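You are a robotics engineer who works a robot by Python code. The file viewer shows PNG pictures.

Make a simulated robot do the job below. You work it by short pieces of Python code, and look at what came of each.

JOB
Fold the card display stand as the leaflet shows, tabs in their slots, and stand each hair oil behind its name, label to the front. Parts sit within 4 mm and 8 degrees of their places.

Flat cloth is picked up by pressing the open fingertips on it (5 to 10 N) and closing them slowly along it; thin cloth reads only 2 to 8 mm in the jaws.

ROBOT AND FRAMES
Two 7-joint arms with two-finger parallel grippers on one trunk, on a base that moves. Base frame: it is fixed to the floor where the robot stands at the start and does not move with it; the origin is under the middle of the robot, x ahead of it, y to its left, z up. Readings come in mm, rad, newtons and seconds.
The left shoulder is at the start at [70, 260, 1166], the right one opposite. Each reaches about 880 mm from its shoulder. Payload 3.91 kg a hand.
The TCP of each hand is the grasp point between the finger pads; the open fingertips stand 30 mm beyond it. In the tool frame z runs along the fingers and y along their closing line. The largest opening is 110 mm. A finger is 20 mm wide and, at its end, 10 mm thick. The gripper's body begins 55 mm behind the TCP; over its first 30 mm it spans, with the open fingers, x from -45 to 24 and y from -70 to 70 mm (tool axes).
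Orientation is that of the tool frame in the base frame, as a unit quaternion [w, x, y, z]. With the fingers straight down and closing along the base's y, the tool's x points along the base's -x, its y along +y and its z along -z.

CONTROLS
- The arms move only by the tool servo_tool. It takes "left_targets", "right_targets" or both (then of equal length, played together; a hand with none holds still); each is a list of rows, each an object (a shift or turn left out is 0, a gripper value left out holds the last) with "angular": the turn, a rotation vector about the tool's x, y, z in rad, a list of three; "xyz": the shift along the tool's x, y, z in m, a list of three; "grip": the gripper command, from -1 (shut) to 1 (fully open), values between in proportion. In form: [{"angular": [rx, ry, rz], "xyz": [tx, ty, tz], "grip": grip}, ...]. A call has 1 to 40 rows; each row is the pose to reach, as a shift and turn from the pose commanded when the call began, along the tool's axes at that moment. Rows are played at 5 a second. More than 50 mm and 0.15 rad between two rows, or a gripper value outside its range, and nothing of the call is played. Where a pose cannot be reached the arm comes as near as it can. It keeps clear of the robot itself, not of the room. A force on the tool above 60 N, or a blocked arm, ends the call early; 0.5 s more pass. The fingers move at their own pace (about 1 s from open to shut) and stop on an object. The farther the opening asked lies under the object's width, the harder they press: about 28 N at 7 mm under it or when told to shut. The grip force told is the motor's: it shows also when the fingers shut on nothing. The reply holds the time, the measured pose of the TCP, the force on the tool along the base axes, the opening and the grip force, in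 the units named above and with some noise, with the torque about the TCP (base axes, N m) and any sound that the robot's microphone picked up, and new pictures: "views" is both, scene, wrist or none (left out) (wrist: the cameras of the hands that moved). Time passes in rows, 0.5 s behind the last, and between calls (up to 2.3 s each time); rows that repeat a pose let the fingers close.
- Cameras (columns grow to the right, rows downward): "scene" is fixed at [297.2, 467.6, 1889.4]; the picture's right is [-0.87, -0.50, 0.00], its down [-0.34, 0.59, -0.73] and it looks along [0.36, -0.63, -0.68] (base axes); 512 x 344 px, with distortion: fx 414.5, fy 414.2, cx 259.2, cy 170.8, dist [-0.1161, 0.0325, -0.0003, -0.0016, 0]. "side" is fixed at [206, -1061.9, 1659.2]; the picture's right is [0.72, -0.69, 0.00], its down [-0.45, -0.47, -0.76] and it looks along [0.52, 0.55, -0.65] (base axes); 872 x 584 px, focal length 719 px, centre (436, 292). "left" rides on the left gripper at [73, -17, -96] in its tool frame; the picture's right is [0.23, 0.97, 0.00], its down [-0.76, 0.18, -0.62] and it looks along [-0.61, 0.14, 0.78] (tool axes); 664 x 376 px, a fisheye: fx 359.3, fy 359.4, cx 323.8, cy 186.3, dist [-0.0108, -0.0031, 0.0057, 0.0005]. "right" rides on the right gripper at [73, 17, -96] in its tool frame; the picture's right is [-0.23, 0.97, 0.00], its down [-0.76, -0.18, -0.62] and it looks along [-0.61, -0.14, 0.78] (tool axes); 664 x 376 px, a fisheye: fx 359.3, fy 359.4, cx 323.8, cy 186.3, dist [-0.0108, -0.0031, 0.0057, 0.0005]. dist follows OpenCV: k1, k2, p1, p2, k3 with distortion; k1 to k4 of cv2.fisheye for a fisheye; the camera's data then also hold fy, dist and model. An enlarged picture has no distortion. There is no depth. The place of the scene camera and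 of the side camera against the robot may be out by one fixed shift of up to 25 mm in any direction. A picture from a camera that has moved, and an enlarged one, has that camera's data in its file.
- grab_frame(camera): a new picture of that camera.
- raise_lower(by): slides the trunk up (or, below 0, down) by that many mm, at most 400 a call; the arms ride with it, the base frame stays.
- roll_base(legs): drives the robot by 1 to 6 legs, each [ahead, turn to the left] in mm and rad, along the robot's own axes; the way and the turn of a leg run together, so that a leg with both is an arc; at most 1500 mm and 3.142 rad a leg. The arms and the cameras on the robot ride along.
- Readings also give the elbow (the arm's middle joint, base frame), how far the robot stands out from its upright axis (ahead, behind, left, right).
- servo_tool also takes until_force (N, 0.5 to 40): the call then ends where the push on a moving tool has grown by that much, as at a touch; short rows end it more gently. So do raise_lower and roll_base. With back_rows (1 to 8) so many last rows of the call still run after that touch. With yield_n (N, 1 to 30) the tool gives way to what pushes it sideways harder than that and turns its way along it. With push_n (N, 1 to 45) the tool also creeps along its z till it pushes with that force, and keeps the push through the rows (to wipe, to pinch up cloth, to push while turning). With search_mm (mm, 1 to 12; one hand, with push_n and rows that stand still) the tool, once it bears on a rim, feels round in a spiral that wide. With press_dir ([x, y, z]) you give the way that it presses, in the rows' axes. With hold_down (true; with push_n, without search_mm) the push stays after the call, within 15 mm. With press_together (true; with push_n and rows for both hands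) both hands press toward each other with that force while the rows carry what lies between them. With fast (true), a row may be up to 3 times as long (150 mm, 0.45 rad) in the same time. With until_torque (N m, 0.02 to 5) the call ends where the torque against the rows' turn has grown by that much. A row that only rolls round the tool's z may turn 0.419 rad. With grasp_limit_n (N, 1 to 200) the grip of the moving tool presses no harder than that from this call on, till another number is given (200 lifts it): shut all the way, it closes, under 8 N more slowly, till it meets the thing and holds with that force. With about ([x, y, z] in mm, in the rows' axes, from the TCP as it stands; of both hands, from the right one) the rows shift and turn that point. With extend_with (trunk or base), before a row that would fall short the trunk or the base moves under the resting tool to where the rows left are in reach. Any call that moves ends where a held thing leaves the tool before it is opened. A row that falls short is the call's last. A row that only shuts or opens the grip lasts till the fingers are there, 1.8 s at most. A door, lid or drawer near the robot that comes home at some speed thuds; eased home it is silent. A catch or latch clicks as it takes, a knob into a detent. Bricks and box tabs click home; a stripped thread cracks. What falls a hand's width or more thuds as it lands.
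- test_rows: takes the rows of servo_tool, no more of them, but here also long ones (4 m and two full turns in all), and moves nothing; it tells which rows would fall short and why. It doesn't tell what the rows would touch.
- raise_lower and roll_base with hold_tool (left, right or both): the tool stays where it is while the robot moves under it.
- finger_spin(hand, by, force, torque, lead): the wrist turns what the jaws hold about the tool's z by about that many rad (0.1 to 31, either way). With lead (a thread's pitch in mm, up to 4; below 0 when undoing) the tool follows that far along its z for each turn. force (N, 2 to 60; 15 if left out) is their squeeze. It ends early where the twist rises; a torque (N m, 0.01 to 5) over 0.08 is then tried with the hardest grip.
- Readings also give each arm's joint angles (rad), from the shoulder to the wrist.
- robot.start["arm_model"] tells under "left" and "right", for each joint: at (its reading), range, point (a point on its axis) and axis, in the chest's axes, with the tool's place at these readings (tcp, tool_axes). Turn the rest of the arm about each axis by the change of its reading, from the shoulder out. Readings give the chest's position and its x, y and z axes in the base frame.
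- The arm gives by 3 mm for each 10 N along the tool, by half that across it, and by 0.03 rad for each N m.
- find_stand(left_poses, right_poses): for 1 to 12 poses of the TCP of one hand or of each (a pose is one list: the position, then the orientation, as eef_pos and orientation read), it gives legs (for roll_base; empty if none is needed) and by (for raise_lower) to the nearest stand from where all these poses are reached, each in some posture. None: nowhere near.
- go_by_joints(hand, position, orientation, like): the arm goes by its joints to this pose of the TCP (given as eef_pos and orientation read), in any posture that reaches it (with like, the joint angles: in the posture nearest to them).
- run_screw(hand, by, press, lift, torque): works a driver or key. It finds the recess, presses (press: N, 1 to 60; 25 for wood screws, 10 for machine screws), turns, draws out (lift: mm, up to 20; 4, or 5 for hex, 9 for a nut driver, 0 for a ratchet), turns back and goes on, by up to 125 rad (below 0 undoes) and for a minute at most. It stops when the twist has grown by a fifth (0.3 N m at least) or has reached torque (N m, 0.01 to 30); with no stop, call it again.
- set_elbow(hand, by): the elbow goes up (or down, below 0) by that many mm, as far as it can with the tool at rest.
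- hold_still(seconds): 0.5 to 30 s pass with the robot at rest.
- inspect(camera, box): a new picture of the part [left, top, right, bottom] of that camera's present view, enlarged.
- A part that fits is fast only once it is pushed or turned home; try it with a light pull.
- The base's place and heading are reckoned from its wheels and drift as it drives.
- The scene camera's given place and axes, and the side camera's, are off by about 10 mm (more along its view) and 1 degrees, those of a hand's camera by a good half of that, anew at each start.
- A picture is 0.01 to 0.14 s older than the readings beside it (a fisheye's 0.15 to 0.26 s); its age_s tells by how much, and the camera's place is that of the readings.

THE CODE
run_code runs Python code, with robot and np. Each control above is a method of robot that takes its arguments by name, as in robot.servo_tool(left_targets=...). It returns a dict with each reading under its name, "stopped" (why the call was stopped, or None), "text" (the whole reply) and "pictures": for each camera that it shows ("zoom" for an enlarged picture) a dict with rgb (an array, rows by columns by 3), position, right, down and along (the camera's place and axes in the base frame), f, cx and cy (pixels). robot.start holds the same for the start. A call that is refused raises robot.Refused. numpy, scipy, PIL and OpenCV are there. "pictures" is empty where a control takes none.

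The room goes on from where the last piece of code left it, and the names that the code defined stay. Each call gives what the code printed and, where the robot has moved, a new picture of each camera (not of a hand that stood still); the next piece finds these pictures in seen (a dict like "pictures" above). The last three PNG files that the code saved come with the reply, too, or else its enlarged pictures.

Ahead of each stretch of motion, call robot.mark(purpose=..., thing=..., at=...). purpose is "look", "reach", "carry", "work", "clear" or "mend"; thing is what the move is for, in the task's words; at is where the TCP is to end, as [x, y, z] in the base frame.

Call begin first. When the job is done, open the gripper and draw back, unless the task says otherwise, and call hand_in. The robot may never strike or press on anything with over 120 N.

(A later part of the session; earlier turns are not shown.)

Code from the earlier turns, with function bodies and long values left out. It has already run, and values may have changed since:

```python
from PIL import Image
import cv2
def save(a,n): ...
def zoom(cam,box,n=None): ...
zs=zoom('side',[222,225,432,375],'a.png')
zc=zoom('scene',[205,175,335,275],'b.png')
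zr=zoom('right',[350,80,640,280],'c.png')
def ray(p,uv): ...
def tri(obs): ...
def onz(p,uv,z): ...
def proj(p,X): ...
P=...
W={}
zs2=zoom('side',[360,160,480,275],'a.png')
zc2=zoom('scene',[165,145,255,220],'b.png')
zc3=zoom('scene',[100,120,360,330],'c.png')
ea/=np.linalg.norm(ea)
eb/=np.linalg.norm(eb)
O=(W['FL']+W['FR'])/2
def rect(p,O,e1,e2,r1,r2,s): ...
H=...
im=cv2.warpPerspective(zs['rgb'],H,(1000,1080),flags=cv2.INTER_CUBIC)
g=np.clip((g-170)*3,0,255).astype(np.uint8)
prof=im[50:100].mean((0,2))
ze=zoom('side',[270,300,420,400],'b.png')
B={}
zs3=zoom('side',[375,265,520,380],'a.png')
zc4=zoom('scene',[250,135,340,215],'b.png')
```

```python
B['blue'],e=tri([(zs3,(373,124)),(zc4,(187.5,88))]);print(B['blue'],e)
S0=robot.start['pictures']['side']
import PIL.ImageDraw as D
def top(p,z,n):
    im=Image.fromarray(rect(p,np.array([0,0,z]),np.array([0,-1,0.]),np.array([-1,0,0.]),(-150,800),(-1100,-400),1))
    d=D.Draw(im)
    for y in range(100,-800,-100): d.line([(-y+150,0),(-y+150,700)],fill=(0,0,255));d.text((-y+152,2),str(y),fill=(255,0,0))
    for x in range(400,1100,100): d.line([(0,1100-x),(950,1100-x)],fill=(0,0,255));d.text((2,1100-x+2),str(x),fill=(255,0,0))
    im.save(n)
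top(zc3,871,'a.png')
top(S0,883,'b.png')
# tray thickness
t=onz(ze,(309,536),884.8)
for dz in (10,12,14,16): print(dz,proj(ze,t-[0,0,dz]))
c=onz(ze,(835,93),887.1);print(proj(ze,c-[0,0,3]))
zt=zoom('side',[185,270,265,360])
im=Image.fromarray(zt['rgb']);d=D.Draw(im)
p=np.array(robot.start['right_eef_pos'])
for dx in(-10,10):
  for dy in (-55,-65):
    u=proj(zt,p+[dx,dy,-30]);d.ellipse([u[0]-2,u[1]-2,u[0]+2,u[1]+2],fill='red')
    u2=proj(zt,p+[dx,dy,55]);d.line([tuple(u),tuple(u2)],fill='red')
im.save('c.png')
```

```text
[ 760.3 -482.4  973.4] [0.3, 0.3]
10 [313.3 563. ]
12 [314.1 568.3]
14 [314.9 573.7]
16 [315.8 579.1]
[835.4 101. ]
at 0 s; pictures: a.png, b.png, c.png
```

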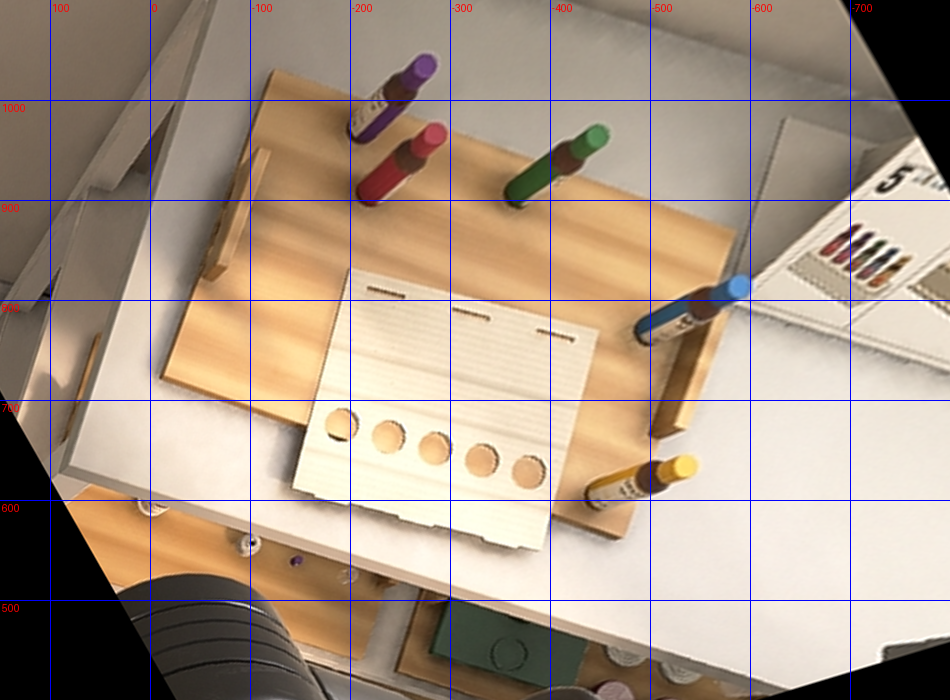

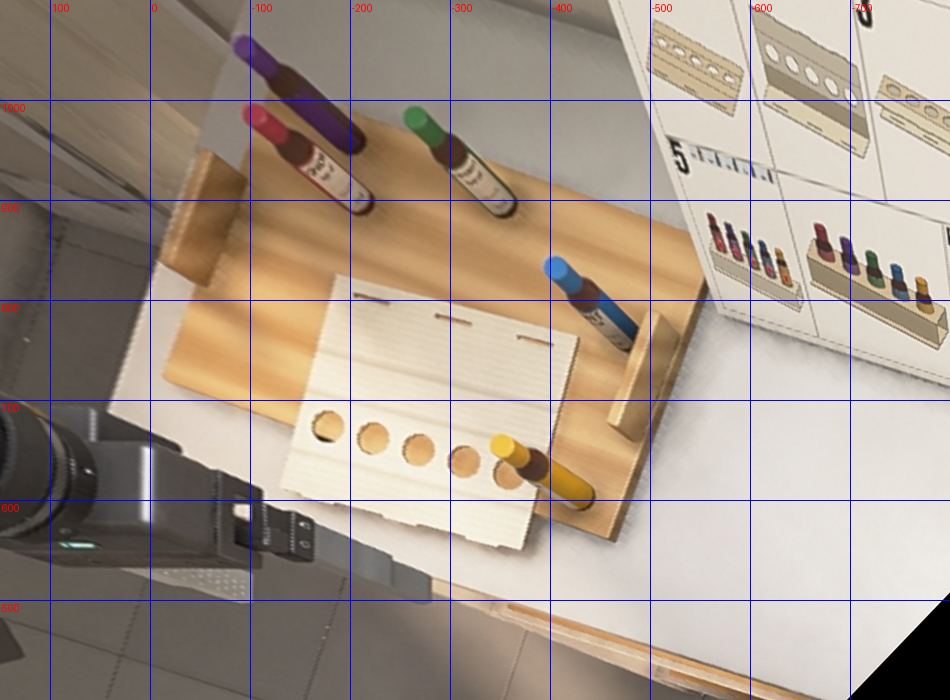

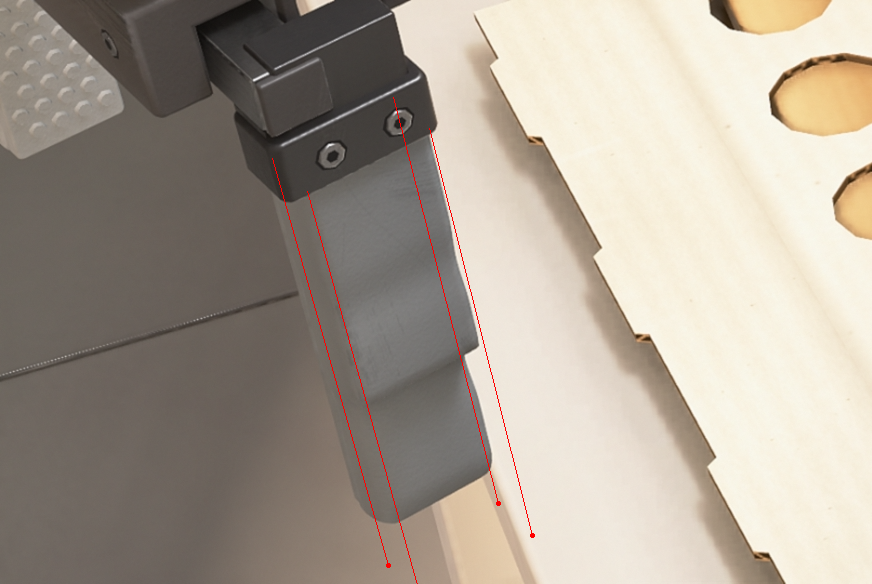

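```python
from scipy.spatial.transform import Rotation as Rot, Slerp
from scipy.optimize import least_squares
Z=np.array([0,0,1.]);rad=np.radians
class Fr:
    def __init__(s,o,yaw):
        s.o=np.array(o,float);s.yaw=yaw;s.R=Rot.from_euler('z',yaw,degrees=True).as_matrix()
    def w(s,p): return s.o+s.R@np.array(p,float)
    def l(s,p): return s.R.T@(np.array(p,float)-s.o)
C=Fr([716.9,-292,886],-14.85)
def q_of(R): q=Rot.from_matrix(R).as_quat();return [q[3],q[0],q[1],q[2]]
def R_of(q): return Rot.from_quat([q[1],q[2],q[3],q[0]]).as_matrix()
def Rxz(x,z):
    x=np.array(x,float);z=np.array(z,float);z/=np.linalg.norm(z);x-=z*(x@z);x/=np.linalg.norm(x);return np.stack([x,np.cross(z,x),z],1)
def RL(e): e=rad(e);return Rxz([0,-np.sin(e),np.cos(e)],[0,-np.cos(e),-np.sin(e)])
def RR(p): p=rad(p);return Rxz([0,-1,0],[np.cos(p),0,-np.sin(p)])
def RV(az): az=rad(az);return Rxz([np.cos(az),np.sin(az),0],[0,0,-1])
AM=robot.start['arm_model']
def fk(h,q,allp=False):
    m=AM[h];R=np.eye(3);t=np.zeros(3);pts=[]
    for i in range(7):
        p=np.array(m['point'][i]);ax=np.array(m['axis'][i]);ax/=np.linalg.norm(ax)
        pts.append(R@p+t)
        Ri=Rot.from_rotvec(ax*(q[i]-m['at'][i])).as_matrix()
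        t=R@(p-Ri@p)+t;R=R@Ri
    out=(R@np.array(m['tcp'])+t,R@np.array(m['tool_axes']).T)
    return out+(pts,) if allp else out
def ik(h,p,R,q0):
    rg=np.array(AM[h]['range']);mid=rg.mean(1);hw=(rg[:,1]-rg[:,0])/2
    def f(q):
        pp,RRr=fk(h,q)
        return np.r_[pp-p,200*Rot.from_matrix(R.T@RRr).as_rotvec(),1.0*((q-mid)/hw)**4,0.1*(q-q0)]
    s=least_squares(f,np.clip(q0,rg[:,0]+1e-3,rg[:,1]-1e-3),bounds=(rg[:,0],rg[:,1]),max_nfev=150)
    return s.x,np.linalg.norm(s.fun[:6]),np.min(np.minimum(s.x-rg[:,0],rg[:,1]-s.x))
for k in B: print(k,C.l(B[k]))
def pose(p,R): return list(C.w(p))+q_of(C.R@R)
Lp=[([29,120,26],RL(37))]
Rp=[([-150,42,25],RR(45)),([15,42,160],RR(90)),([60,42,60],RR(115)),([156,124,100],RV(125)),([189,-16,100],RV(120)),([213,150,100],RV(235)),([-75,-168,100],RV(255)),([30,94,100],RV(105))]
print(robot.find_stand(left_poses=[pose(*x) for x in Lp],right_poses=[pose(*x) for x in Rp])['text'])
np.set_printoptions(precision=2,suppress=True)
for (a0,b0,dl,up) in [(-500,170,15,0),(-500,170,15,80),(-500,130,8,0),(-520,200,15,0)]:
    Bs=Fr([a0,b0,1165.4+up-886],dl);print(a0,b0,dl,up)
    for h,ps in(('left',Lp),('right',Rp)):
        q=np.array(AM[h]['at'])
        for p,R in ps:
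            q,e,m=ik(h,Bs.l(p),Bs.R.T@R,q);print('  ',h,p,q,round(e,1),round(m,2),Bs.w(fk(h,q,True)[2][3]).round())
```

```text
red [155.9 124.3  83.2]
purple [213.2 149.3  82.8]
green [189.3 -16.3  85.1]
yellow [ -75.4 -167.5   86.1]
blue [  90.8 -172.9   87.4]
legs: [[0.0, 0.464], [838.5, 0.0], [0.0, -1.511]]
by: 100.0
-500 170 15 0
   left [29, 120, 26] [ 1.42  0.01 -1.63  1.33 -0.66  0.32 -2.01] 0.0 0.41 [-132.  511.  219.]
   right [-150, 42, 25] [-1.15  2.57  0.76  2.51 -0.9  -0.58  1.9 ] 143.8 0.0 [ -17. -164.  393.]
   right [15, 42, 160] [-0.83  2.56  0.97  2.07 -1.15  0.46  1.66] 0.0 0.01 [ -71. -178.  490.]
   right [60, 42, 60] [-1.15  2.57  0.93  1.65 -1.17  0.7   1.3 ] 25.4 0.0 [ -18. -162.  397.]
   right [156, 124, 100] [-1.15  2.57  1.15  1.28 -1.34  0.58  3.  ] 149.6 0.0 [ -19. -159.  403.]
   right [189, -16, 100] [-1.15  2.57  1.    1.05 -1.47  0.61  3.  ] 81.2 0.0 [ -18. -161.  399.]
   right [213, 150, 100] [-1.15  2.57  1.07  1.54 -0.96  0.28  1.91] 92.6 0.0 [ -19. -160.  401.]
   right [-75, -168, 100] [-0.28  2.18  0.13  2.43 -0.99  0.23  1.58] 0.0 0.08 [-198. -337.  482.]
   right [30, 94, 100] [-1.15  2.57  0.99  1.26 -1.47  0.93  3.  ] 208.3 0.0 [ -18. -161.  399.]
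-500 170 15 80
   left [29, 120, 26] [ 1.29 -0.02 -1.71  1.19 -0.59  0.34 -2.14] 0.0 0.38 [-140.  495.  252.]
   right [-150, 42, 25] [-1.15  2.57  0.25  2.51 -0.15 -0.87  1.31] 134.2 0.0 [ -18. -177.  463.]
   right [15, 42, 160] [-0.99  2.56  0.92  2.1  -1.07  0.26  1.69] 0.0 0.01 [ -40. -170.  524.]
   right [60, 42, 60] [-1.15  2.57  0.67  1.74 -0.79  0.59  1.42] 48.2 0.0 [ -17. -166.  471.]
   right [156, 124, 100] [-1.15  2.57  0.94  1.39 -1.09  0.56  3.  ] 176.7 0.0 [ -18. -161.  478.]
   right [189, -16, 100] [-1.15  2.57  0.79  1.16 -1.22  0.67  3.  ] 118.8 0.0 [ -17. -164.  474.]
   right [213, 150, 100] [-1.15  2.57  0.85  1.62 -0.7   0.23  1.97] 109.2 0.0 [ -18. -163.  475.]
   right [-75, -168, 100] [-0.58  2.13  0.15  2.4  -0.9  -0.03  1.55] 0.0 0.11 [-150. -336.  513.]
   right [30, 94, 100] [-1.15  2.57 -0.09  2.51  0.95 -0.92  3.  ] 202.3 0.0 [ -20. -186.  460.]
-500 130 8 0
   left [29, 120, 26] [ 1.38  0.28 -1.57  1.54 -0.68  0.24 -2.  ] 0.0 0.68 [-115.  523.  210.]
   right [-150, 42, 25] [-1.15  2.57  0.79  2.51 -0.66 -0.67  1.6 ] 138.9 0.0 [ -62. -260.  394.]
   right [15, 42, 160] [-1.15  2.57  1.46  1.98 -1.38  0.34  1.59] 40.2 0.0 [ -66. -253.  412.]
   right [60, 42, 60] [-1.15  2.57  1.01  1.76 -0.95  0.6   1.45] 86.5 0.0 [ -62. -257.  400.]
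   right [156, 124, 100] [-1.15  2.57  1.18  1.49 -1.05  0.45  3.  ] 206.3 0.0 [ -63. -255.  404.]
   right [189, -16, 100] [-1.15  2.57  1.11  1.24 -1.27  0.53  3.  ] 135.6 0.0 [ -63. -256.  402.]
   right [213, 150, 100] [-1.15  2.57  1.09  1.68 -0.73  0.2   1.96] 163.9 0.0 [ -63. -256.  402.]
   right [-75, -168, 100] [-0.67  2.31  0.61  2.37 -1.02  0.24  1.73] 0.0 0.14 [-174. -357.  475.]
   right [30, 94, 100] [-1.15  2.57  1.22  1.38 -1.47  0.79  3.  ] 245.2 0.0 [ -64. -255.  405.]
-520 200 15 0
   left [29, 120, 26] [ 1.44 -0.1  -1.67  1.16 -0.63  0.38 -2.01] 0.0 0.3 [-145.  500.  226.]
   right [-150, 42, 25] [-1.15  2.57  0.32  2.51 -0.31 -1.    1.43] 128.4 0.0 [ -38. -145.  384.]
   right [15, 42, 160] [-0.79  2.52  0.88  2.01 -1.14  0.47  1.54] 0.0 0.05 [ -99. -166.  490.]
   right [60, 42, 60] [-1.15  2.57  0.88  1.55 -1.22  0.73  1.16] 21.7 0.0 [ -38. -133.  396.]
   right [156, 124, 100] [-1.15  2.57  1.12  1.23 -1.35  0.57  3.  ] 131.0 0.0 [ -39. -129.  402.]
   right [189, -16, 100] [-1.15  2.57  0.94  0.99 -1.43  0.61  3.  ] 65.9 0.0 [ -38. -131.  398.]
   right [213, 150, 100] [-1.15  2.57  1.04  1.47 -0.98  0.31  1.83] 85.4 0.0 [ -39. -130.  400.]
   right [-75, -168, 100] [-0.24  2.16  0.03  2.32 -1.01  0.26  1.43] 0.0 0.2 [-227. -316.  477.]
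   right [30, 94, 100] [-1.15  2.57  0.94  1.21 -1.47  0.92  3.  ] 188.3 0.0 [ -38. -132.  398.]
at 0 s; pictures: scene, side
```

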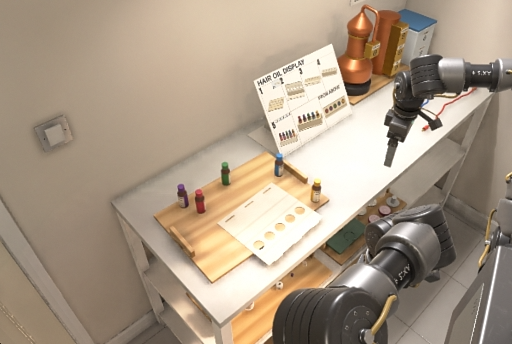

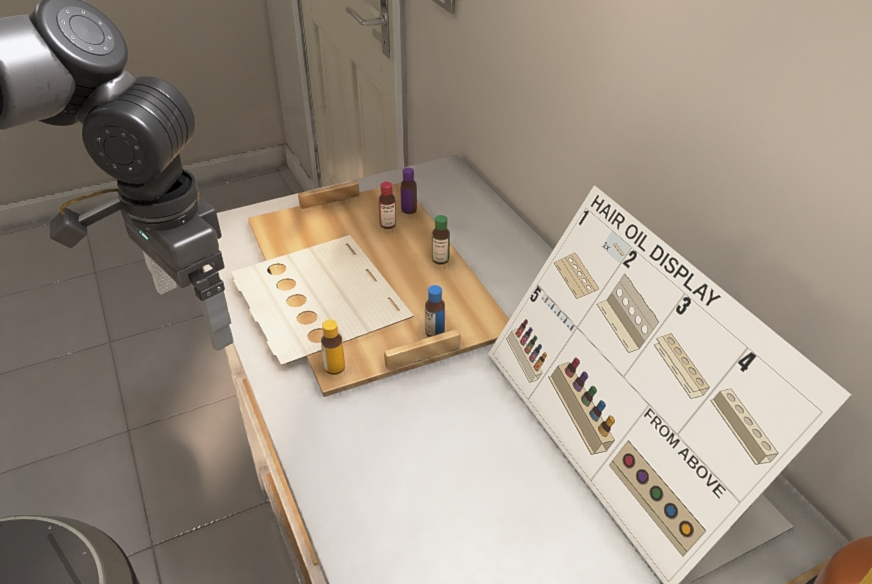

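```python
import time
t0=time.time()
Bs=Fr([-510,170,1165.4-886],12)
rg=np.array(AM['right']['range']);rng=np.random.default_rng(0)
sol=[]
for i in range(25):
    q,e,m=ik('right',Bs.l([60,42,70]),Bs.R.T@RR(90),rng.uniform(rg[:,0],rg[:,1]))
    if e<1: print(q,round(m,2),Bs.w(fk('right',q,True)[2][3]).round())
print(time.time()-t0)
for uv in [(0,517),(60,525),(110,548),(138,583)]: print([onz(S0,uv,z).round() for z in (200,300,400)])
zb=zoom('scene',[330,190,512,344],'a.png')
```

```text
[ 2.02  0.5  -2.14  1.8  -1.16  0.3   1.46] 0.31 [ -44. -160.  414.]
[ 2.02  0.5  -2.14  1.8  -1.15  0.31  1.46] 0.31 [ -44. -160.  414.]
[ 2.02  0.5  -2.15  1.8  -1.15  0.31  1.46] 0.32 [ -45. -159.  415.]
[ 2.02  0.5  -2.14  1.8  -1.15  0.31  1.46] 0.31 [ -44. -160.  415.]
1.1190741062164307
[array([116., 281., 200.]), array([122., 189., 300.]), array([129.,  97., 400.])]
[array([207., 166., 200.]), array([207.,  82., 300.]), array([207.,  -2., 400.])]
[array([263.,  34., 200.]), array([259., -41., 300.]), array([ 255., -116.,  400.])]
[array([270., -84., 200.]), array([ 266., -151.,  300.]), array([ 262., -218.,  400.])]
at 0 s; pictures: a.png
```

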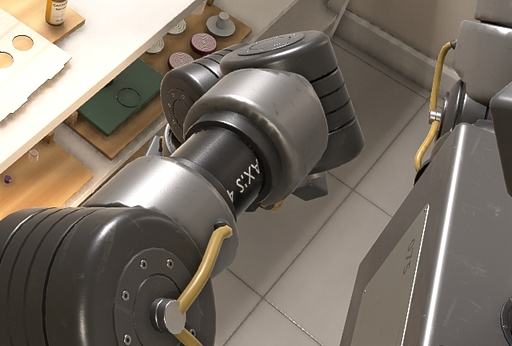

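```python
qRn=np.array([2.02,0.5,-2.14,1.8,-1.15,0.3,1.46])
Rp=[([-150,42,15],RR(50)),([-95,42,110],RR(60)),([15,42,160],RR(90)),([90,42,75],RR(90)),([70,42,55],RR(115)),([156,124,100],RV(270)),([189,-16,100],RV(270)),([213,150,100],RV(270)),([-75,-168,100],RV(270)),([30,94,100],RV(270))]
for (a0,b0,dl,up) in [(-500,170,15,0),(-500,170,15,60),(-540,160,15,60),(-560,125,8,60),(-560,100,0,60)]:
    Bs=Fr([a0,b0,1165.4+up-886],dl);print(a0,b0,dl,up)
    for h,ps in(('left',Lp),('right',Rp)):
        for p,R in ps:
            q,e,m=ik(h,Bs.l(p),Bs.R.T@R,qRn if h=='right' else np.array(AM[h]['at']));print('  ',h,p,q,round(e,1),round(m,2),Bs.w(fk(h,q,True)[2][3]).round())
```

```text
-500 170 15 0
   left [29, 120, 26] [ 1.42  0.01 -1.63  1.33 -0.66  0.32 -2.01] 0.0 0.41 [-132.  511.  219.]
   right [-150, 42, 15] [ 2.03 -0.4  -2.48  2.51 -1.08 -0.36  3.  ] 90.2 0.0 [-102.  179.  409.]
   right [-95, 42, 110] [ 2.54  0.02 -2.57  2.51 -0.65 -0.09  2.31] 58.2 0.0 [-140.    9.  577.]
   right [15, 42, 160] [ 2.3   0.59 -2.15  2.07 -1.18  0.46  1.65] 0.0 0.29 [ -69. -180.  486.]
   right [90, 42, 75] [ 2.04  0.56 -2.17  1.77 -1.17  0.32  1.42] 0.0 0.3 [ -23. -157.  415.]
   right [70, 42, 55] [ 1.96  0.42 -2.32  1.46 -1.2   0.83  1.17] 0.0 0.24 [  -6. -104.  395.]
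   right [156, 124, 100] [ 2.01  0.27 -2.21  1.32 -1.17  0.53  1.28] 0.0 0.3 [-12. -49. 419.]
   right [189, -16, 100] [ 2.02  0.51 -2.28  1.29 -1.23  0.51  0.98] 0.0 0.24 [ -18. -141.  411.]
   right [213, 150, 100] [ 1.91  0.05 -2.37  0.82 -1.2   0.77  1.04] 0.0 0.19 [-13.  32. 385.]
   right [-75, -168, 100] [ 2.56  1.26 -2.39  2.44 -1.46  0.28  1.35] 0.0 0.01 [-183. -380.  381.]
   right [30, 94, 100] [ 2.11  0.47 -2.11  1.96 -1.13  0.34  1.7 ] 0.0 0.33 [ -30. -126.  446.]
-500 170 15 60
   left [29, 120, 26] [ 1.32 -0.01 -1.69  1.23 -0.61  0.33 -2.11] 0.0 0.39 [-138.  500.  243.]
   right [-150, 42, 15] [ 1.79 -0.32 -2.57  2.51 -1.22 -0.61  3.  ] 73.8 0.0 [-62. 160. 391.]
   right [-95, 42, 110] [ 2.27 -0.04 -2.57  2.51 -0.77 -0.34  2.44] 54.7 0.0 [-79.  47. 564.]
   right [15, 42, 160] [ 2.15  0.61 -2.13  2.09 -1.16  0.3   1.68] 0.0 0.31 [ -43. -178.  503.]
   right [90, 42, 75] [ 1.89  0.57 -2.13  1.75 -1.15  0.2   1.4 ] 0.0 0.31 [  -8. -157.  428.]
   right [70, 42, 55] [ 1.82  0.43 -2.27  1.41 -1.19  0.73  1.16] 0.0 0.28 [   6. -103.  407.]
   right [156, 124, 100] [ 1.88  0.29 -2.16  1.31 -1.16  0.41  1.28] 0.0 0.31 [  2. -51. 435.]
   right [189, -16, 100] [ 1.89  0.54 -2.2   1.28 -1.2   0.39  0.99] 0.0 0.27 [  -6. -147.  428.]
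   right [213, 150, 100] [ 1.79  0.08 -2.28  0.81 -1.19  0.63  1.03] 0.0 0.27 [ -2.  27. 404.]
   right [-75, -168, 100] [ 2.27  1.3  -2.3   2.43 -1.4   0.07  1.33] 0.0 0.06 [-168. -381.  404.]
   right [30, 94, 100] [ 1.96  0.47 -2.1   1.95 -1.13  0.2   1.69] 0.0 0.34 [  -9. -122.  458.]
-540 160 15 60
   left [29, 120, 26] [ 1.37 -0.08 -1.76  1.02 -0.57  0.5  -2.13] 0.0 0.32 [-171.  465.  258.]
   right [-150, 42, 15] [ 1.77 -0.23 -2.57  2.51 -1.32 -0.72  3.  ] 48.7 0.0 [-82. 120. 388.]
   right [-95, 42, 110] [ 2.25  0.05 -2.57  2.51 -0.83 -0.45  2.38] 25.3 0.0 [-105.    6.  557.]
   right [15, 42, 160] [ 2.12  0.56 -2.15  1.92 -1.16  0.34  1.55] 0.0 0.3 [ -75. -169.  500.]
   right [90, 42, 75] [ 1.86  0.5  -2.14  1.55 -1.16  0.26  1.29] 0.0 0.31 [ -41. -141.  422.]
   right [70, 42, 55] [ 1.79  0.3  -2.38  1.14 -1.21  0.87  1.01] 0.0 0.19 [-30. -66. 398.]
   right [156, 124, 100] [ 1.83  0.18 -2.22  1.01 -1.18  0.53  1.11] 0.0 0.29 [-38. -20. 418.]
   right [189, -16, 100] [ 1.83  0.41 -2.25  0.98 -1.21  0.51  0.84] 0.0 0.25 [ -34. -108.  413.]
   right [213, 150, 100] [ 1.72 -0.07 -2.57  0.47 -1.07  0.93  0.99] 8.4 0.0 [-53.  65. 369.]
   right [-75, -168, 100] [ 2.2   1.21 -2.28  2.28 -1.35  0.09  1.27] 0.0 0.11 [-183. -371.  415.]
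   right [30, 94, 100] [ 1.94  0.43 -2.11  1.77 -1.13  0.25  1.57] 0.0 0.33 [ -45. -116.  453.]
-560 125 8 60
   left [29, 120, 26] [ 1.36  0.15 -1.72  1.15 -0.58  0.46 -2.14] 0.0 0.55 [-165.  471.  257.]
   right [-150, 42, 15] [ 1.83 -0.4  -2.54  2.43 -1.32 -0.75  3.  ] 13.4 0.0 [-144.   87.  402.]
   right [-95, 42, 110] [ 2.09  0.07 -2.23  2.4  -1.15 -0.42  2.36] 0.0 0.12 [-119.  -77.  512.]
   right [15, 42, 160] [ 2.05  0.28 -2.13  1.63 -1.13  0.44  1.46] 0.0 0.34 [-111. -155.  497.]
   right [90, 42, 75] [ 1.81  0.19 -2.15  1.19 -1.15  0.41  1.17] 0.0 0.32 [ -82. -115.  411.]
   right [70, 42, 55] [ 1.7  -0.07 -2.57  0.71 -1.23  1.16  0.86] 9.8 0.0 [-88. -27. 362.]
   right [156, 124, 100] [ 1.73 -0.22 -2.57  0.49 -1.04  0.94  1.07] 8.3 0.0 [-107.   27.  371.]
   right [189, -16, 100] [ 1.72 -0.01 -2.57  0.48 -1.1   0.93  0.79] 5.9 0.0 [-83. -51. 369.]
   right [213, 150, 100] [ 1.69 -0.22 -2.57  0.41 -0.88  0.89  1.15] 45.8 0.0 [-106.   27.  357.]
   right [-75, -168, 100] [ 2.05  0.89 -2.19  2.13 -1.22  0.13  1.31] 0.0 0.25 [-181. -365.  442.]
   right [30, 94, 100] [ 1.89  0.15 -2.11  1.45 -1.12  0.37  1.44] 0.0 0.35 [ -90. -101.  445.]
-560 100 0 60
   left [29, 120, 26] [ 1.32  0.43 -1.64  1.38 -0.6   0.36 -2.13] 0.0 0.83 [-145.  491.  250.]
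   right [-150, 42, 15] [ 1.77 -0.4  -2.34  2.28 -1.47 -0.7   2.82] 2.0 0.0 [-153.    9.  385.]
   right [-95, 42, 110] [ 2.05 -0.06 -2.11  2.2  -1.15 -0.35  2.2 ] 0.0 0.31 [-149. -112.  499.]
   right [15, 42, 160] [ 2.02  0.02 -2.12  1.39 -1.12  0.53  1.37] 0.0 0.35 [-142. -139.  489.]
   right [90, 42, 75] [ 1.76 -0.15 -2.23  0.82 -1.16  0.59  1.03] 0.0 0.25 [-122.  -79.  389.]
   right [70, 42, 55] [ 1.7  -0.25 -2.57  0.66 -1.05  1.17  1.03] 32.2 0.0 [-127.  -52.  361.]
   right [156, 124, 100] [ 1.71 -0.39 -2.57  0.44 -0.88  0.92  1.19] 35.5 0.0 [-146.   -1.  363.]
   right [189, -16, 100] [ 1.7  -0.19 -2.57  0.44 -0.95  0.91  0.93] 29.6 0.0 [-121.  -73.  363.]
   right [213, 150, 100] [ 1.67 -0.38 -2.57  0.37 -0.74  0.86  1.26] 74.9 0.0 [-145.   -3.  348.]
   right [-75, -168, 100] [ 1.98  0.62 -2.13  1.99 -1.15  0.18  1.32] 0.0 0.31 [-187. -358.  453.]
   right [30, 94, 100] [ 1.86 -0.14 -2.12  1.15 -1.14  0.49  1.32] 0.0 0.27 [-130.  -82.  429.]
at 0 s; pictures: none, as the robot has not moved
```

```python
def ikm(h,p,R,n=14):
    rg=np.array(AM[h]['range']);out=[]
    for i in range(n):
        q,e,m=ik(h,p,R,rng.uniform(rg[:,0],rg[:,1]))
        if e<2 and not any(np.abs(q-o[0]).max()<0.15 for o in out): out.append((q,m))
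    return out
for (a0,b0,dl,up) in [(-560,100,8,0),(-560,100,8,100),(-580,125,8,0),(-580,125,8,-80)]:
  Bs=Fr([a0,b0,1165.4+up-886],dl);print(a0,b0,dl,up)
  for b,pi in [(-42,35),(-42,50),(0,45)]:
    print(' ',b,pi,[(q,round(m,2),Bs.w(fk('right',q,True)[2][3]).round()) for q,m in ikm('right',Bs.l([-155,b,15]),Bs.R.T@RR(pi))])
```

```text
-560 100 8 0
  -42 35 []
  -42 50 []
  0 45 []
-560 100 8 100
  -42 35 [(array([ 0.54,  0.65, -1.32,  2.41, -0.86, -1.94,  0.74]), np.float64(0.07), array([-256., -327.,  110.])), (array([-0.35, -0.16, -0.51,  2.42,  1.08, -0.82, -2.44]), np.float64(0.09), array([-566.,  -87.,   21.]))]
  -42 50 [(array([ 0.22,  0.6 , -0.87,  2.44, -0.37, -1.79, -0.08]), np.float64(0.07), array([-339., -328.,   66.])), (array([ 0.01,  0.39, -0.5 ,  2.45, -0.66, -1.77, -0.18]), np.float64(0.06), array([-408., -274.,   24.])), (array([ 0.46,  0.7 , -1.23,  2.44, -0.15, -1.79, -0.01]), np.float64(0.07), array([-280., -348.,  109.]))]
  0 45 [(array([ 0.25,  0.45, -0.88,  2.39, -0.74, -1.88,  0.21]), np.float64(0.13), array([-329., -273.,   44.])), (array([ 0.56,  0.57, -1.33,  2.38, -0.36, -1.89,  0.25]), np.float64(0.11), array([-249., -301.,   99.])), (array([ 0.35,  0.5 , -1.03,  2.38, -0.61, -1.89,  0.22]), np.float64(0.12), array([-302., -287.,   61.]))]
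-580 125 8 0
  -42 35 []
  -42 50 []
  0 45 []
-580 125 8 -80
  -42 35 []
  -42 50 []
  0 45 []
at 0 s; pictures: none, as the robot has not moved
```

```python
def RRl(p,lam): return RR(p)@Rot.from_euler('y',-lam,degrees=True).as_matrix()
print(RRl(90,30))
# fast fk for search
def rodr(ax,t):
    K=np.array([[0,-ax[2],ax[1]],[ax[2],0,-ax[0]],[-ax[1],ax[0],0]]);return np.eye(3)+np.sin(t)*K+(1-np.cos(t))*K@K
AMn={h:dict(P=np.array(m['point']),A=np.array(m['axis'])/np.linalg.norm(m['axis'],axis=1)[:,None],at=np.array(m['at']),rg=np.array(m['range']),tcp=np.array(m['tcp']),T=np.array(m['tool_axes']).T) for h,m in AM.items()}
def fkj(h,q):
    m=AMn[h];R=np.eye(3);t=np.zeros(3);P=[];A=[]
    for i in range(7):
        p=m['P'][i];P.append(R@p+t);A.append(R@m['A'][i]);Ri=rodr(m['A'][i],q[i]-m['at'][i]);t=R@(p-Ri@p)+t;R=R@Ri
    x=R@m['tcp']+t;P=np.array(P);A=np.array(A)
    return x,R@m['T'],np.vstack([np.cross(A,x-P).T,200*A.T]),P
def ik2(h,p,R,q0):
    rg=AMn[h]['rg'];mid=rg.mean(1);hw=(rg[:,1]-rg[:,0])/2
    def f(q):
        x,Rr,J,_=fkj(h,q);return np.r_[x-p,200*Rot.from_matrix(Rr@R.T).as_rotvec(),((q-mid)/hw)**6,0.1*(q-q0)]
    def j(q):
        return np.vstack([fkj(h,q)[2],np.diag(6*((q-mid)/hw)**5/hw),0.1*np.eye(7)])
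    s=least_squares(f,np.clip(q0,rg[:,0]+1e-3,rg[:,1]-1e-3),j,bounds=(rg[:,0],rg[:,1]),max_nfev=40)
    return s.x,np.linalg.norm(s.fun[:6]),np.min(np.minimum(s.x-rg[:,0],rg[:,1]-s.x))
def evalst(a0,b0,dl,up,b,lam,p0,pe,show=False):
    Bs=Fr([a0,b0,1165.4+up-886],dl);ms=[]
    tips=[([-135,b,5],p0),([-85,b,90],p0+20),([10,b,125],90),([70,b,20],pe)]
    L=[('left',np.array(Lp[0][0]),Lp[0][1],np.array([1.36,.15,-1.7,1.15,-.58,.46,-2.1]))]+[('right',np.array(t)-30*RRl(p,lam)[:,2],RRl(p,lam),qRn) for t,p in tips]
    for h,p,R,q0 in L:
        q,e,m=ik2(h,Bs.l(p),Bs.R.T@R,q0);ms.append(m-e/50)
        if show: print('   ',h,q,round(e,1),round(m,2),Bs.w(fkj(h,q)[3][3]).round())
    return min(ms)
t0=time.time();res=[]
while time.time()-t0<40:
    x=[rng.uniform(-660,-500),rng.uniform(-100,330),rng.uniform(-20,25),rng.uniform(-100,200),rng.uniform(-45,45),rng.uniform(-10,40)]
    res.append((evalst(*x,42,100),x))
res.sort(key=lambda r:-r[0]);print(len(res))
for m,x in res[:15]: print(round(m,2),np.round(x))
evalst(*res[0][1],42,100,True)
```

```text
[[ 0.   -1.    0.  ]
 [-0.87  0.    0.5 ]
 [-0.5  -0.   -0.87]]
454
0.34 [-529.  267.   -3.  194.  -32.   24.]
0.33 [-603.  152.    5.  145.   15.   31.]
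0.31 [-574.  223.    1.  182.  -32.   32.]
0.31 [-559.  210.   -2.  185.   17.   20.]
0.3 [-549.  271.   -1.  165.   29.   28.]
0.3 [-528.  -81.    4.  111.   -3.   34.]
0.28 [-515.  148.  -18.  133.  -16.   38.]
0.27 [-537.  290.   -2.  177.   16.   20.]
0.26 [-557.  258.   -5.   77.   28.   39.]
0.26 [-514.  272.   -4.  119.   34.   40.]
0.26 [-534.  -49.    5.  135.   -8.   14.]
0.25 [-590.  137.   -8.   30.  -33.   40.]
0.25 [-508.   44.  -15.   83.   -6.   38.]
0.23 [-585.  221.    0.   90.  -44.   28.]
0.23 [-553.  290.    1.  114.  -29.   23.]
    left [ 1.11  0.04 -1.78  0.98 -0.37  0.29 -2.16] 0.0 0.44 [-111.  494.  299.]
    right [ 0.51  1.18 -1.66  2.09  0.4  -0.42 -0.35] 0.0 0.42 [-404. -337.  321.]
    right [ 1.19  1.19 -1.7   2.18 -0.55 -0.39  0.51] 0.0 0.34 [-331. -342.  407.]
    right [ 1.57  0.79 -1.84  1.55 -1.02  0.31  0.76] 0.0 0.45 [-195. -257.  464.]
    right [ 1.37  0.32 -2.09  0.6  -1.07  0.8   0.41] 0.0 0.4 [-118. -106.  387.]
at 0 s; pictures: none, as the robot has not moved
```

```python
print(C.l([0,0,886]))
for st in [(-581,131,5,150,20,30,40,100),(-581,131,5,150,42,30,40,110),(-570,125,0,150,35,30,40,110),(-561,134,5,150,35,30,40,110),(-561,134,5,150,35,30,35,115),(-561,134,5,100,35,30,35,115)]:
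    print(st);print(evalst(*st,True))
zf1=zoom('right',[440,80,620,240],'a.png')
zf2=zoom('scene',[370,95,445,175],'b.png')
# finger profile, from the right hand camera, on the plane x_tool=+10
pR=np.array(robot.start['right_eef_pos']);Rr=R_of(robot.start['right_orientation'])
im=Image.fromarray(rect(zf1,pR+Rr[:,0]*10,Rr[:,1],Rr[:,2],(40,90),(-60,40),8));d=D.Draw(im)
for y in (55,65,70): d.line([((y-40)*8,0),((y-40)*8,800)],fill='red')
for z in (-30,0,30): d.line([(0,(z+60)*8),(400,(z+60)*8)],fill='red')
im.save('c.png')
```

```text
[-767.79   98.51    0.  ]
(-581, 131, 5, 150, 20, 30, 40, 100)
    left [ 1.25  0.08 -1.85  0.87 -0.43  0.59 -2.2 ] 0.0 0.48 [-179.  429.  300.]
    right [ 0.58  0.87 -1.69  2.21  0.58 -0.78 -0.49] 0.0 0.3 [-322. -379.  205.]
    right [ 1.27  0.88 -1.67  2.25 -0.67 -0.65  0.91] 0.0 0.26 [-214. -371.  349.]
    right [ 1.57  0.65 -1.74  1.59 -0.95  0.26  1.08] 0.0 0.52 [-153. -299.  424.]
    right [ 1.41  0.31 -1.89  0.77 -1.    0.67  0.73] 0.0 0.47 [-119. -176.  361.]
0.258718509638963
(-581, 131, 5, 150, 42, 30, 40, 110)
    left [ 1.25  0.08 -1.85  0.87 -0.43  0.59 -2.2 ] 0.0 0.48 [-179.  429.  300.]
    right [ 1.33  0.09 -2.57  2.2  -1.47 -1.78  2.54] 11.1 0.0 [-127. -107.  316.]
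    right [ 1.27  0.81 -1.65  2.24 -0.71 -0.69  0.97] 0.0 0.27 [-199. -351.  342.]
    right [ 1.56  0.61 -1.73  1.58 -0.94  0.24  1.12] 0.0 0.53 [-145. -283.  423.]
    right [ 1.42  0.09 -2.35  0.47 -0.71  1.19  1.03] 0.0 0.22 [-118. -103.  350.]
-0.22266536662663117
(-570, 125, 0, 150, 35, 30, 40, 110)
    left [ 1.23  0.28 -1.8   1.11 -0.42  0.45 -2.19] 0.0 0.68 [-152.  461.  299.]
    right [ 0.67  0.74 -1.76  2.18  0.55 -0.84 -0.47] 0.0 0.34 [-319. -368.  191.]
    right [ 1.28  0.71 -1.66  2.2  -0.73 -0.67  0.97] 0.0 0.31 [-206. -358.  339.]
    right [ 1.57  0.49 -1.74  1.52 -0.94  0.26  1.1 ] 0.0 0.53 [-152. -285.  424.]
    right [ 1.4  -0.02 -2.47  0.41 -0.49  1.27  1.22] 0.0 0.1 [-132. -109.  341.]
0.09716030344669188
(-561, 134, 5, 150, 35, 30, 40, 110)
    left [ 1.24  0.13 -1.82  1.   -0.44  0.5  -2.2 ] 0.0 0.54 [-162.  451.  298.]
    right [ 1.3   0.13 -2.57  2.24 -1.47 -1.83  2.5 ] 4.5 0.0 [-110. -121.  305.]
    right [ 1.28  0.85 -1.7   2.31 -0.68 -0.73  0.98] 0.0 0.2 [-186. -358.  347.]
    right [ 1.56  0.66 -1.72  1.68 -0.94  0.2   1.15] 0.0 0.53 [-134. -298.  422.]
    right [ 1.42  0.17 -2.14  0.58 -0.98  1.01  0.81] 0.0 0.43 [ -96. -124.  357.]
-0.09016741330964696
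(-561, 134, 5, 150, 35, 30, 35, 115)
    left [ 1.24  0.13 -1.82  1.   -0.44  0.5  -2.2 ] 0.0 0.54 [-162.  451.  298.]
    right [ 1.27  0.16 -2.57  2.21 -1.42 -1.92  2.4 ] 0.1 0.0 [-115. -130.  293.]
    right [ 1.17  0.87 -1.63  2.34 -0.62 -0.83  0.83] 0.0 0.18 [-200. -365.  323.]
    right [ 1.56  0.66 -1.72  1.68 -0.94  0.2   1.15] 0.0 0.53 [-134. -298.  422.]
    right [ 1.42  0.11 -2.37  0.51 -0.74  1.25  1.04] 0.0 0.19 [ -98. -108.  350.]
-0.0011782561607980764
(-561, 134, 5, 100, 35, 30, 35, 115)
    left [ 1.31  0.19 -1.76  1.14 -0.5   0.44 -2.15] 0.0 0.59 [-156.  471.  275.]
    right [ 1.37  0.24 -2.47  2.38 -1.33 -1.86  2.2 ] 0.0 0.1 [-104. -159.  280.]
    right [ 1.45  0.83 -1.77  2.42 -0.75 -0.79  1.13] 0.0 0.09 [-173. -354.  341.]
    right [ 1.68  0.67 -1.75  1.72 -0.96  0.28  1.22] 0.0 0.51 [-137. -301.  410.]
    right [ 1.52  0.15 -2.28  0.61 -0.93  1.2   0.93] 0.0 0.29 [ -91. -120.  340.]
0.08823575927154625
at 0 s; pictures: a.png, b.png, c.png
```

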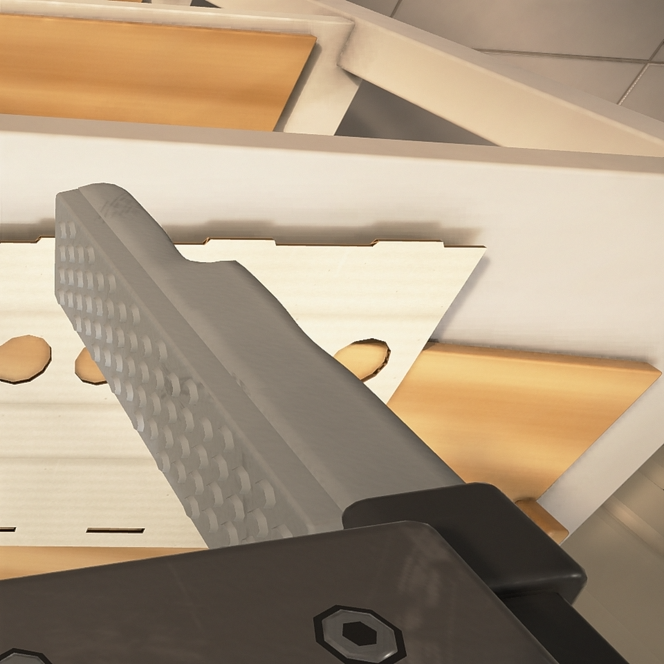

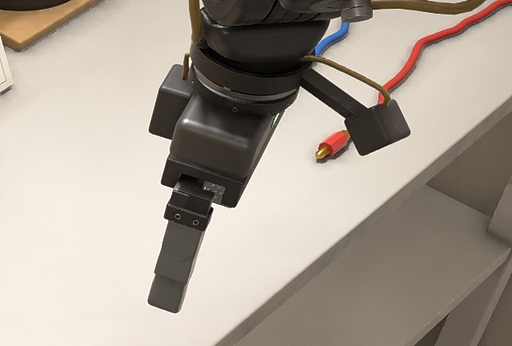

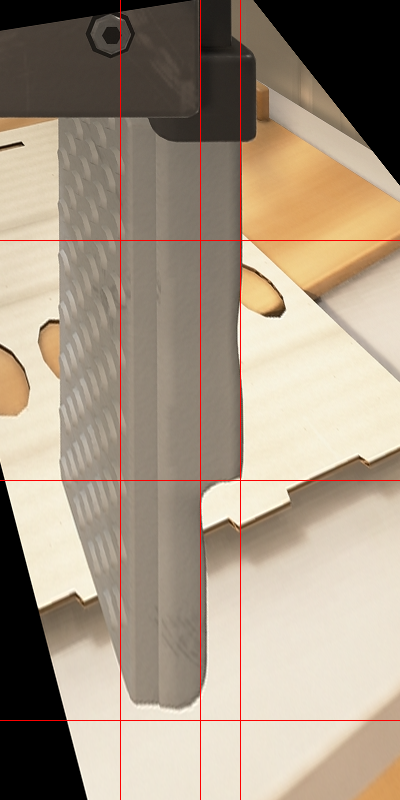

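```python
SC0=robot.start['pictures']['scene']
BZ={}
rows1=[];rows2=[]
for k in B:
    u=proj(S0,B[k]-[0,0,43]);a=zoom('side',[int(u[0]-60),int(u[1]-40),int(u[0]+60),int(u[1]+40)])
    u=proj(SC0,B[k]-[0,0,43]);b=zoom('scene',[int(u[0]-27),int(u[1]-18),int(u[0]+27),int(u[1]+18)])
    BZ[k]=(a,b);rows1.append(a['rgb'][:,436-130:436+130]);rows2.append(b['rgb'][:,256-85:256+85])
save(np.hstack(rows1),'a.png');save(cv2.resize(np.hstack(rows2),None,fx=1.5,fy=1.5,interpolation=cv2.INTER_CUBIC),'b.png')
zl=zoom('left',[0,120,290,290],'c.png')
```

```text
at 0 s; pictures: a.png, b.png, c.png
```

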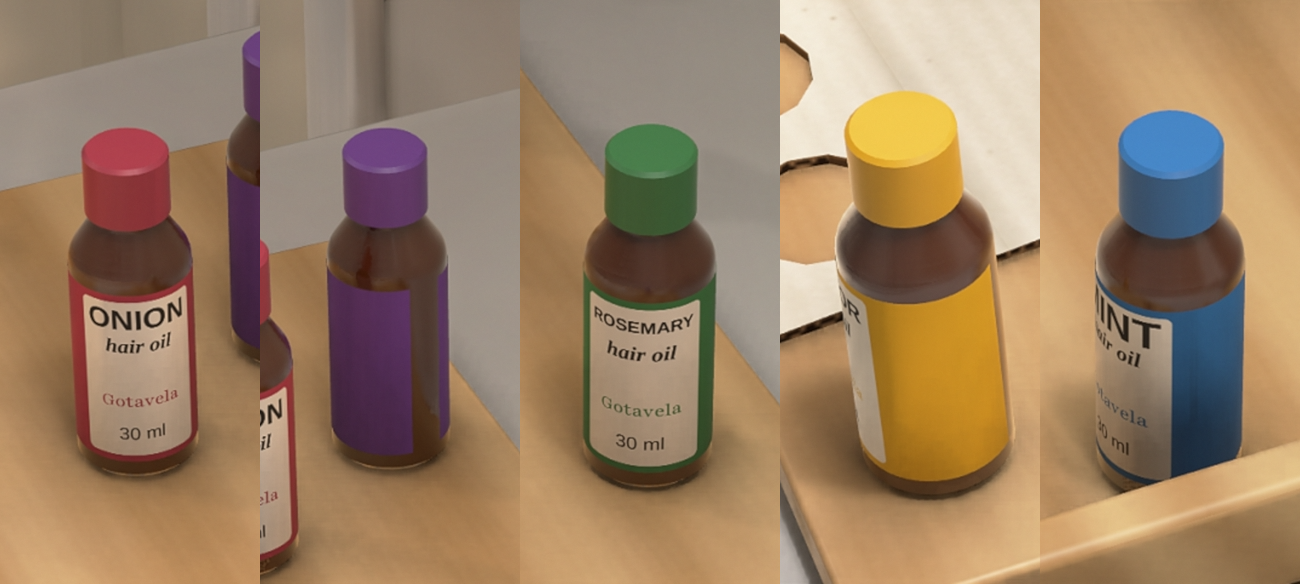

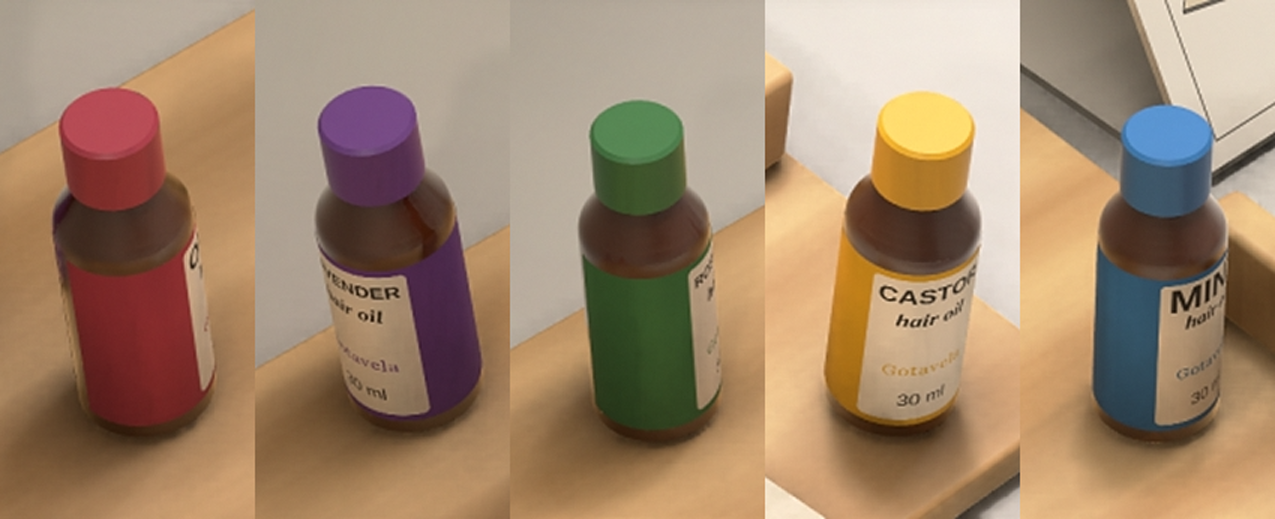

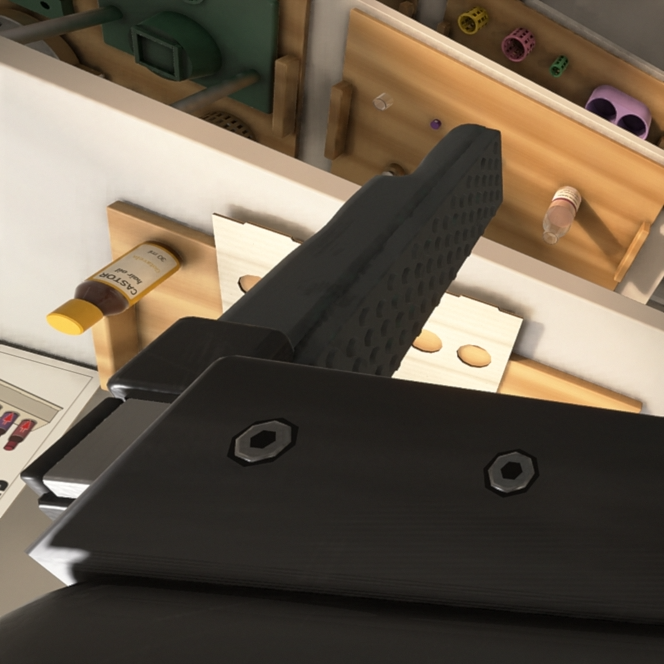

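```python
robot.mark(purpose='reach',thing='card display stand',at=[512,-563,1309])
r=robot.raise_lower(by=150);print(r['stopped'])
r=robot.roll_base(legs=[[195,-0.175]]);print(r['text'])
last=r
```

```text
None
clock: 4.8
left_eef_pos: [502.8, -87.9, 1298.1]
left_orientation: [0.001, 0.088, 0.996, 0.0]
left_force: [-0.8, 0.3, 0.6]
left_wrist_torque: [-0.03, -0.01, 0.02]
left_width: 109.8
left_finger_force: 0.0
left_joint angles: [2.361, 0.017, -1.503, 2.032, -1.213, 0.726, -2.532]
left_elbow: [567.6, 156.1, 1584.6]
right_eef_pos: [512.1, -562.9, 1308.0]
right_orientation: [0.0, 0.089, 0.996, 0.001]
right_force: [0.5, -0.3, 0.0]
right_wrist_torque: [0.0, 0.02, -0.04]
right_width: 110.0
right_finger_force: 0.0
right_joint angles: [-0.199, 2.417, 0.236, 1.871, -1.21, 0.763, 2.21]
right_elbow: [262.5, -545.7, 1594.9]
trunk travel left (down, up): [-826.0, 114.0]
robot x, y, heading: [191.8, -17.2, -0.177]
stands out: [462.0, 284.0, 323.0, 586.0]
chest position: [193.9, -16.5, 1316.4]
chest axes: [[0.9842, -0.1771, 0.0011], [0.1771, 0.9842, 0.0], [-0.0011, 0.0002, 1.0]]
at 5 s; pictures: scene, right, left, side
```

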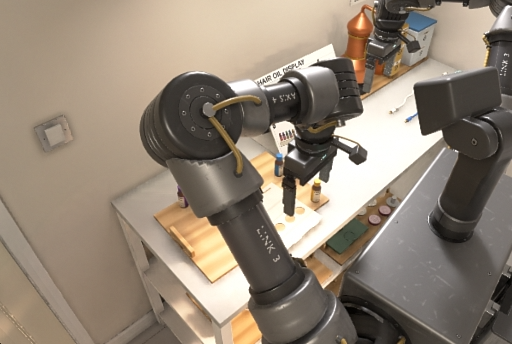

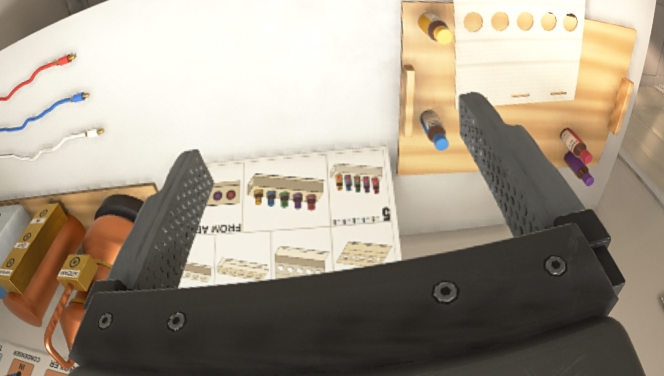

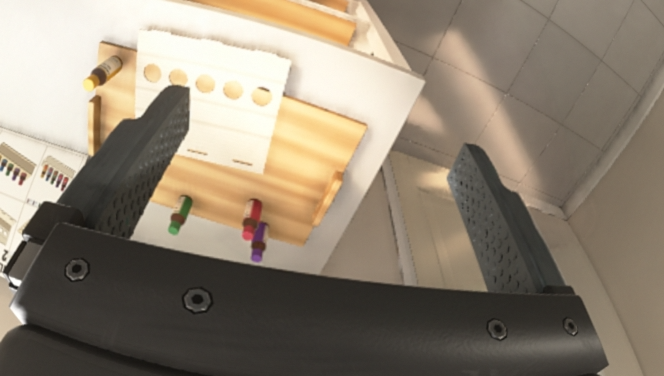

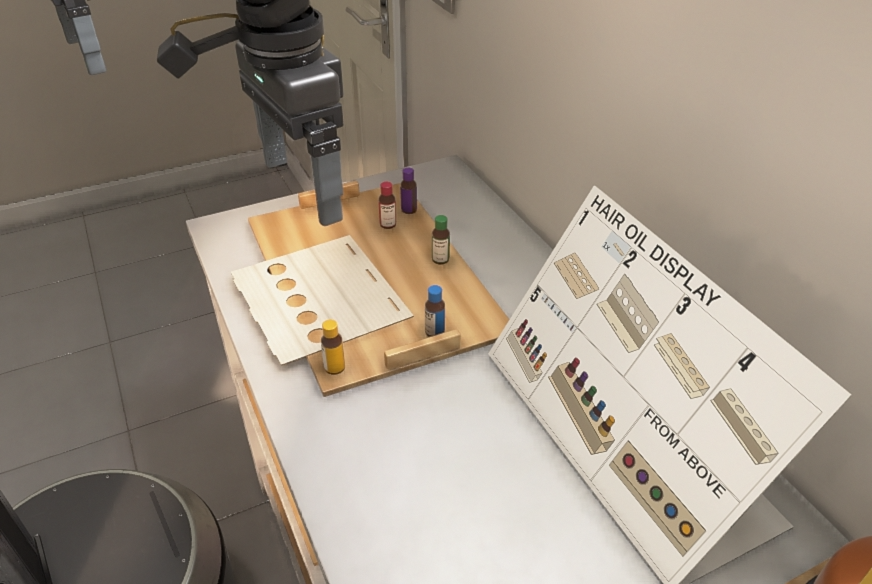

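```python
l1=zoom('left',[70,20,310,270],'a.png');r1=zoom('right',[400,0,620,190],'b.png')
PL1=(np.array(last['left_eef_pos']),R_of(last['left_orientation']));PR1=(np.array(last['right_eef_pos']),R_of(last['right_orientation']))
lf=zoom('right',[200,145,400,280]);save(lf['rgb'][::-1,::-1],'c.png')
for z in (l1,r1): print(z['rgb'].shape,{a:b for a,b in z.items() if a!='rgb'})
```

```text
(664, 664, 3) {'position': array([ 426.8,  -90.6, 1393. ]), 'right': array([-0.05,  1.  , -0.  ]), 'down': array([0.78, 0.04, 0.62]), 'along': array([ 0.62,  0.03, -0.78]), 'f': 725.7, 'cx': 691.6, 'cy': 452.7, 'age_s': 0.189}
(664, 664, 3) {'position': array([ 443.7, -533. , 1405.6]), 'right': array([0.4 , 0.92, 0.  ]), 'down': array([ 0.72, -0.31,  0.62]), 'along': array([ 0.57, -0.25, -0.78]), 'f': 632.2, 'cx': -136.3, 'cy': 579.1, 'age_s': 0.175}
at 5 s; pictures: a.png, b.png, c.png
```

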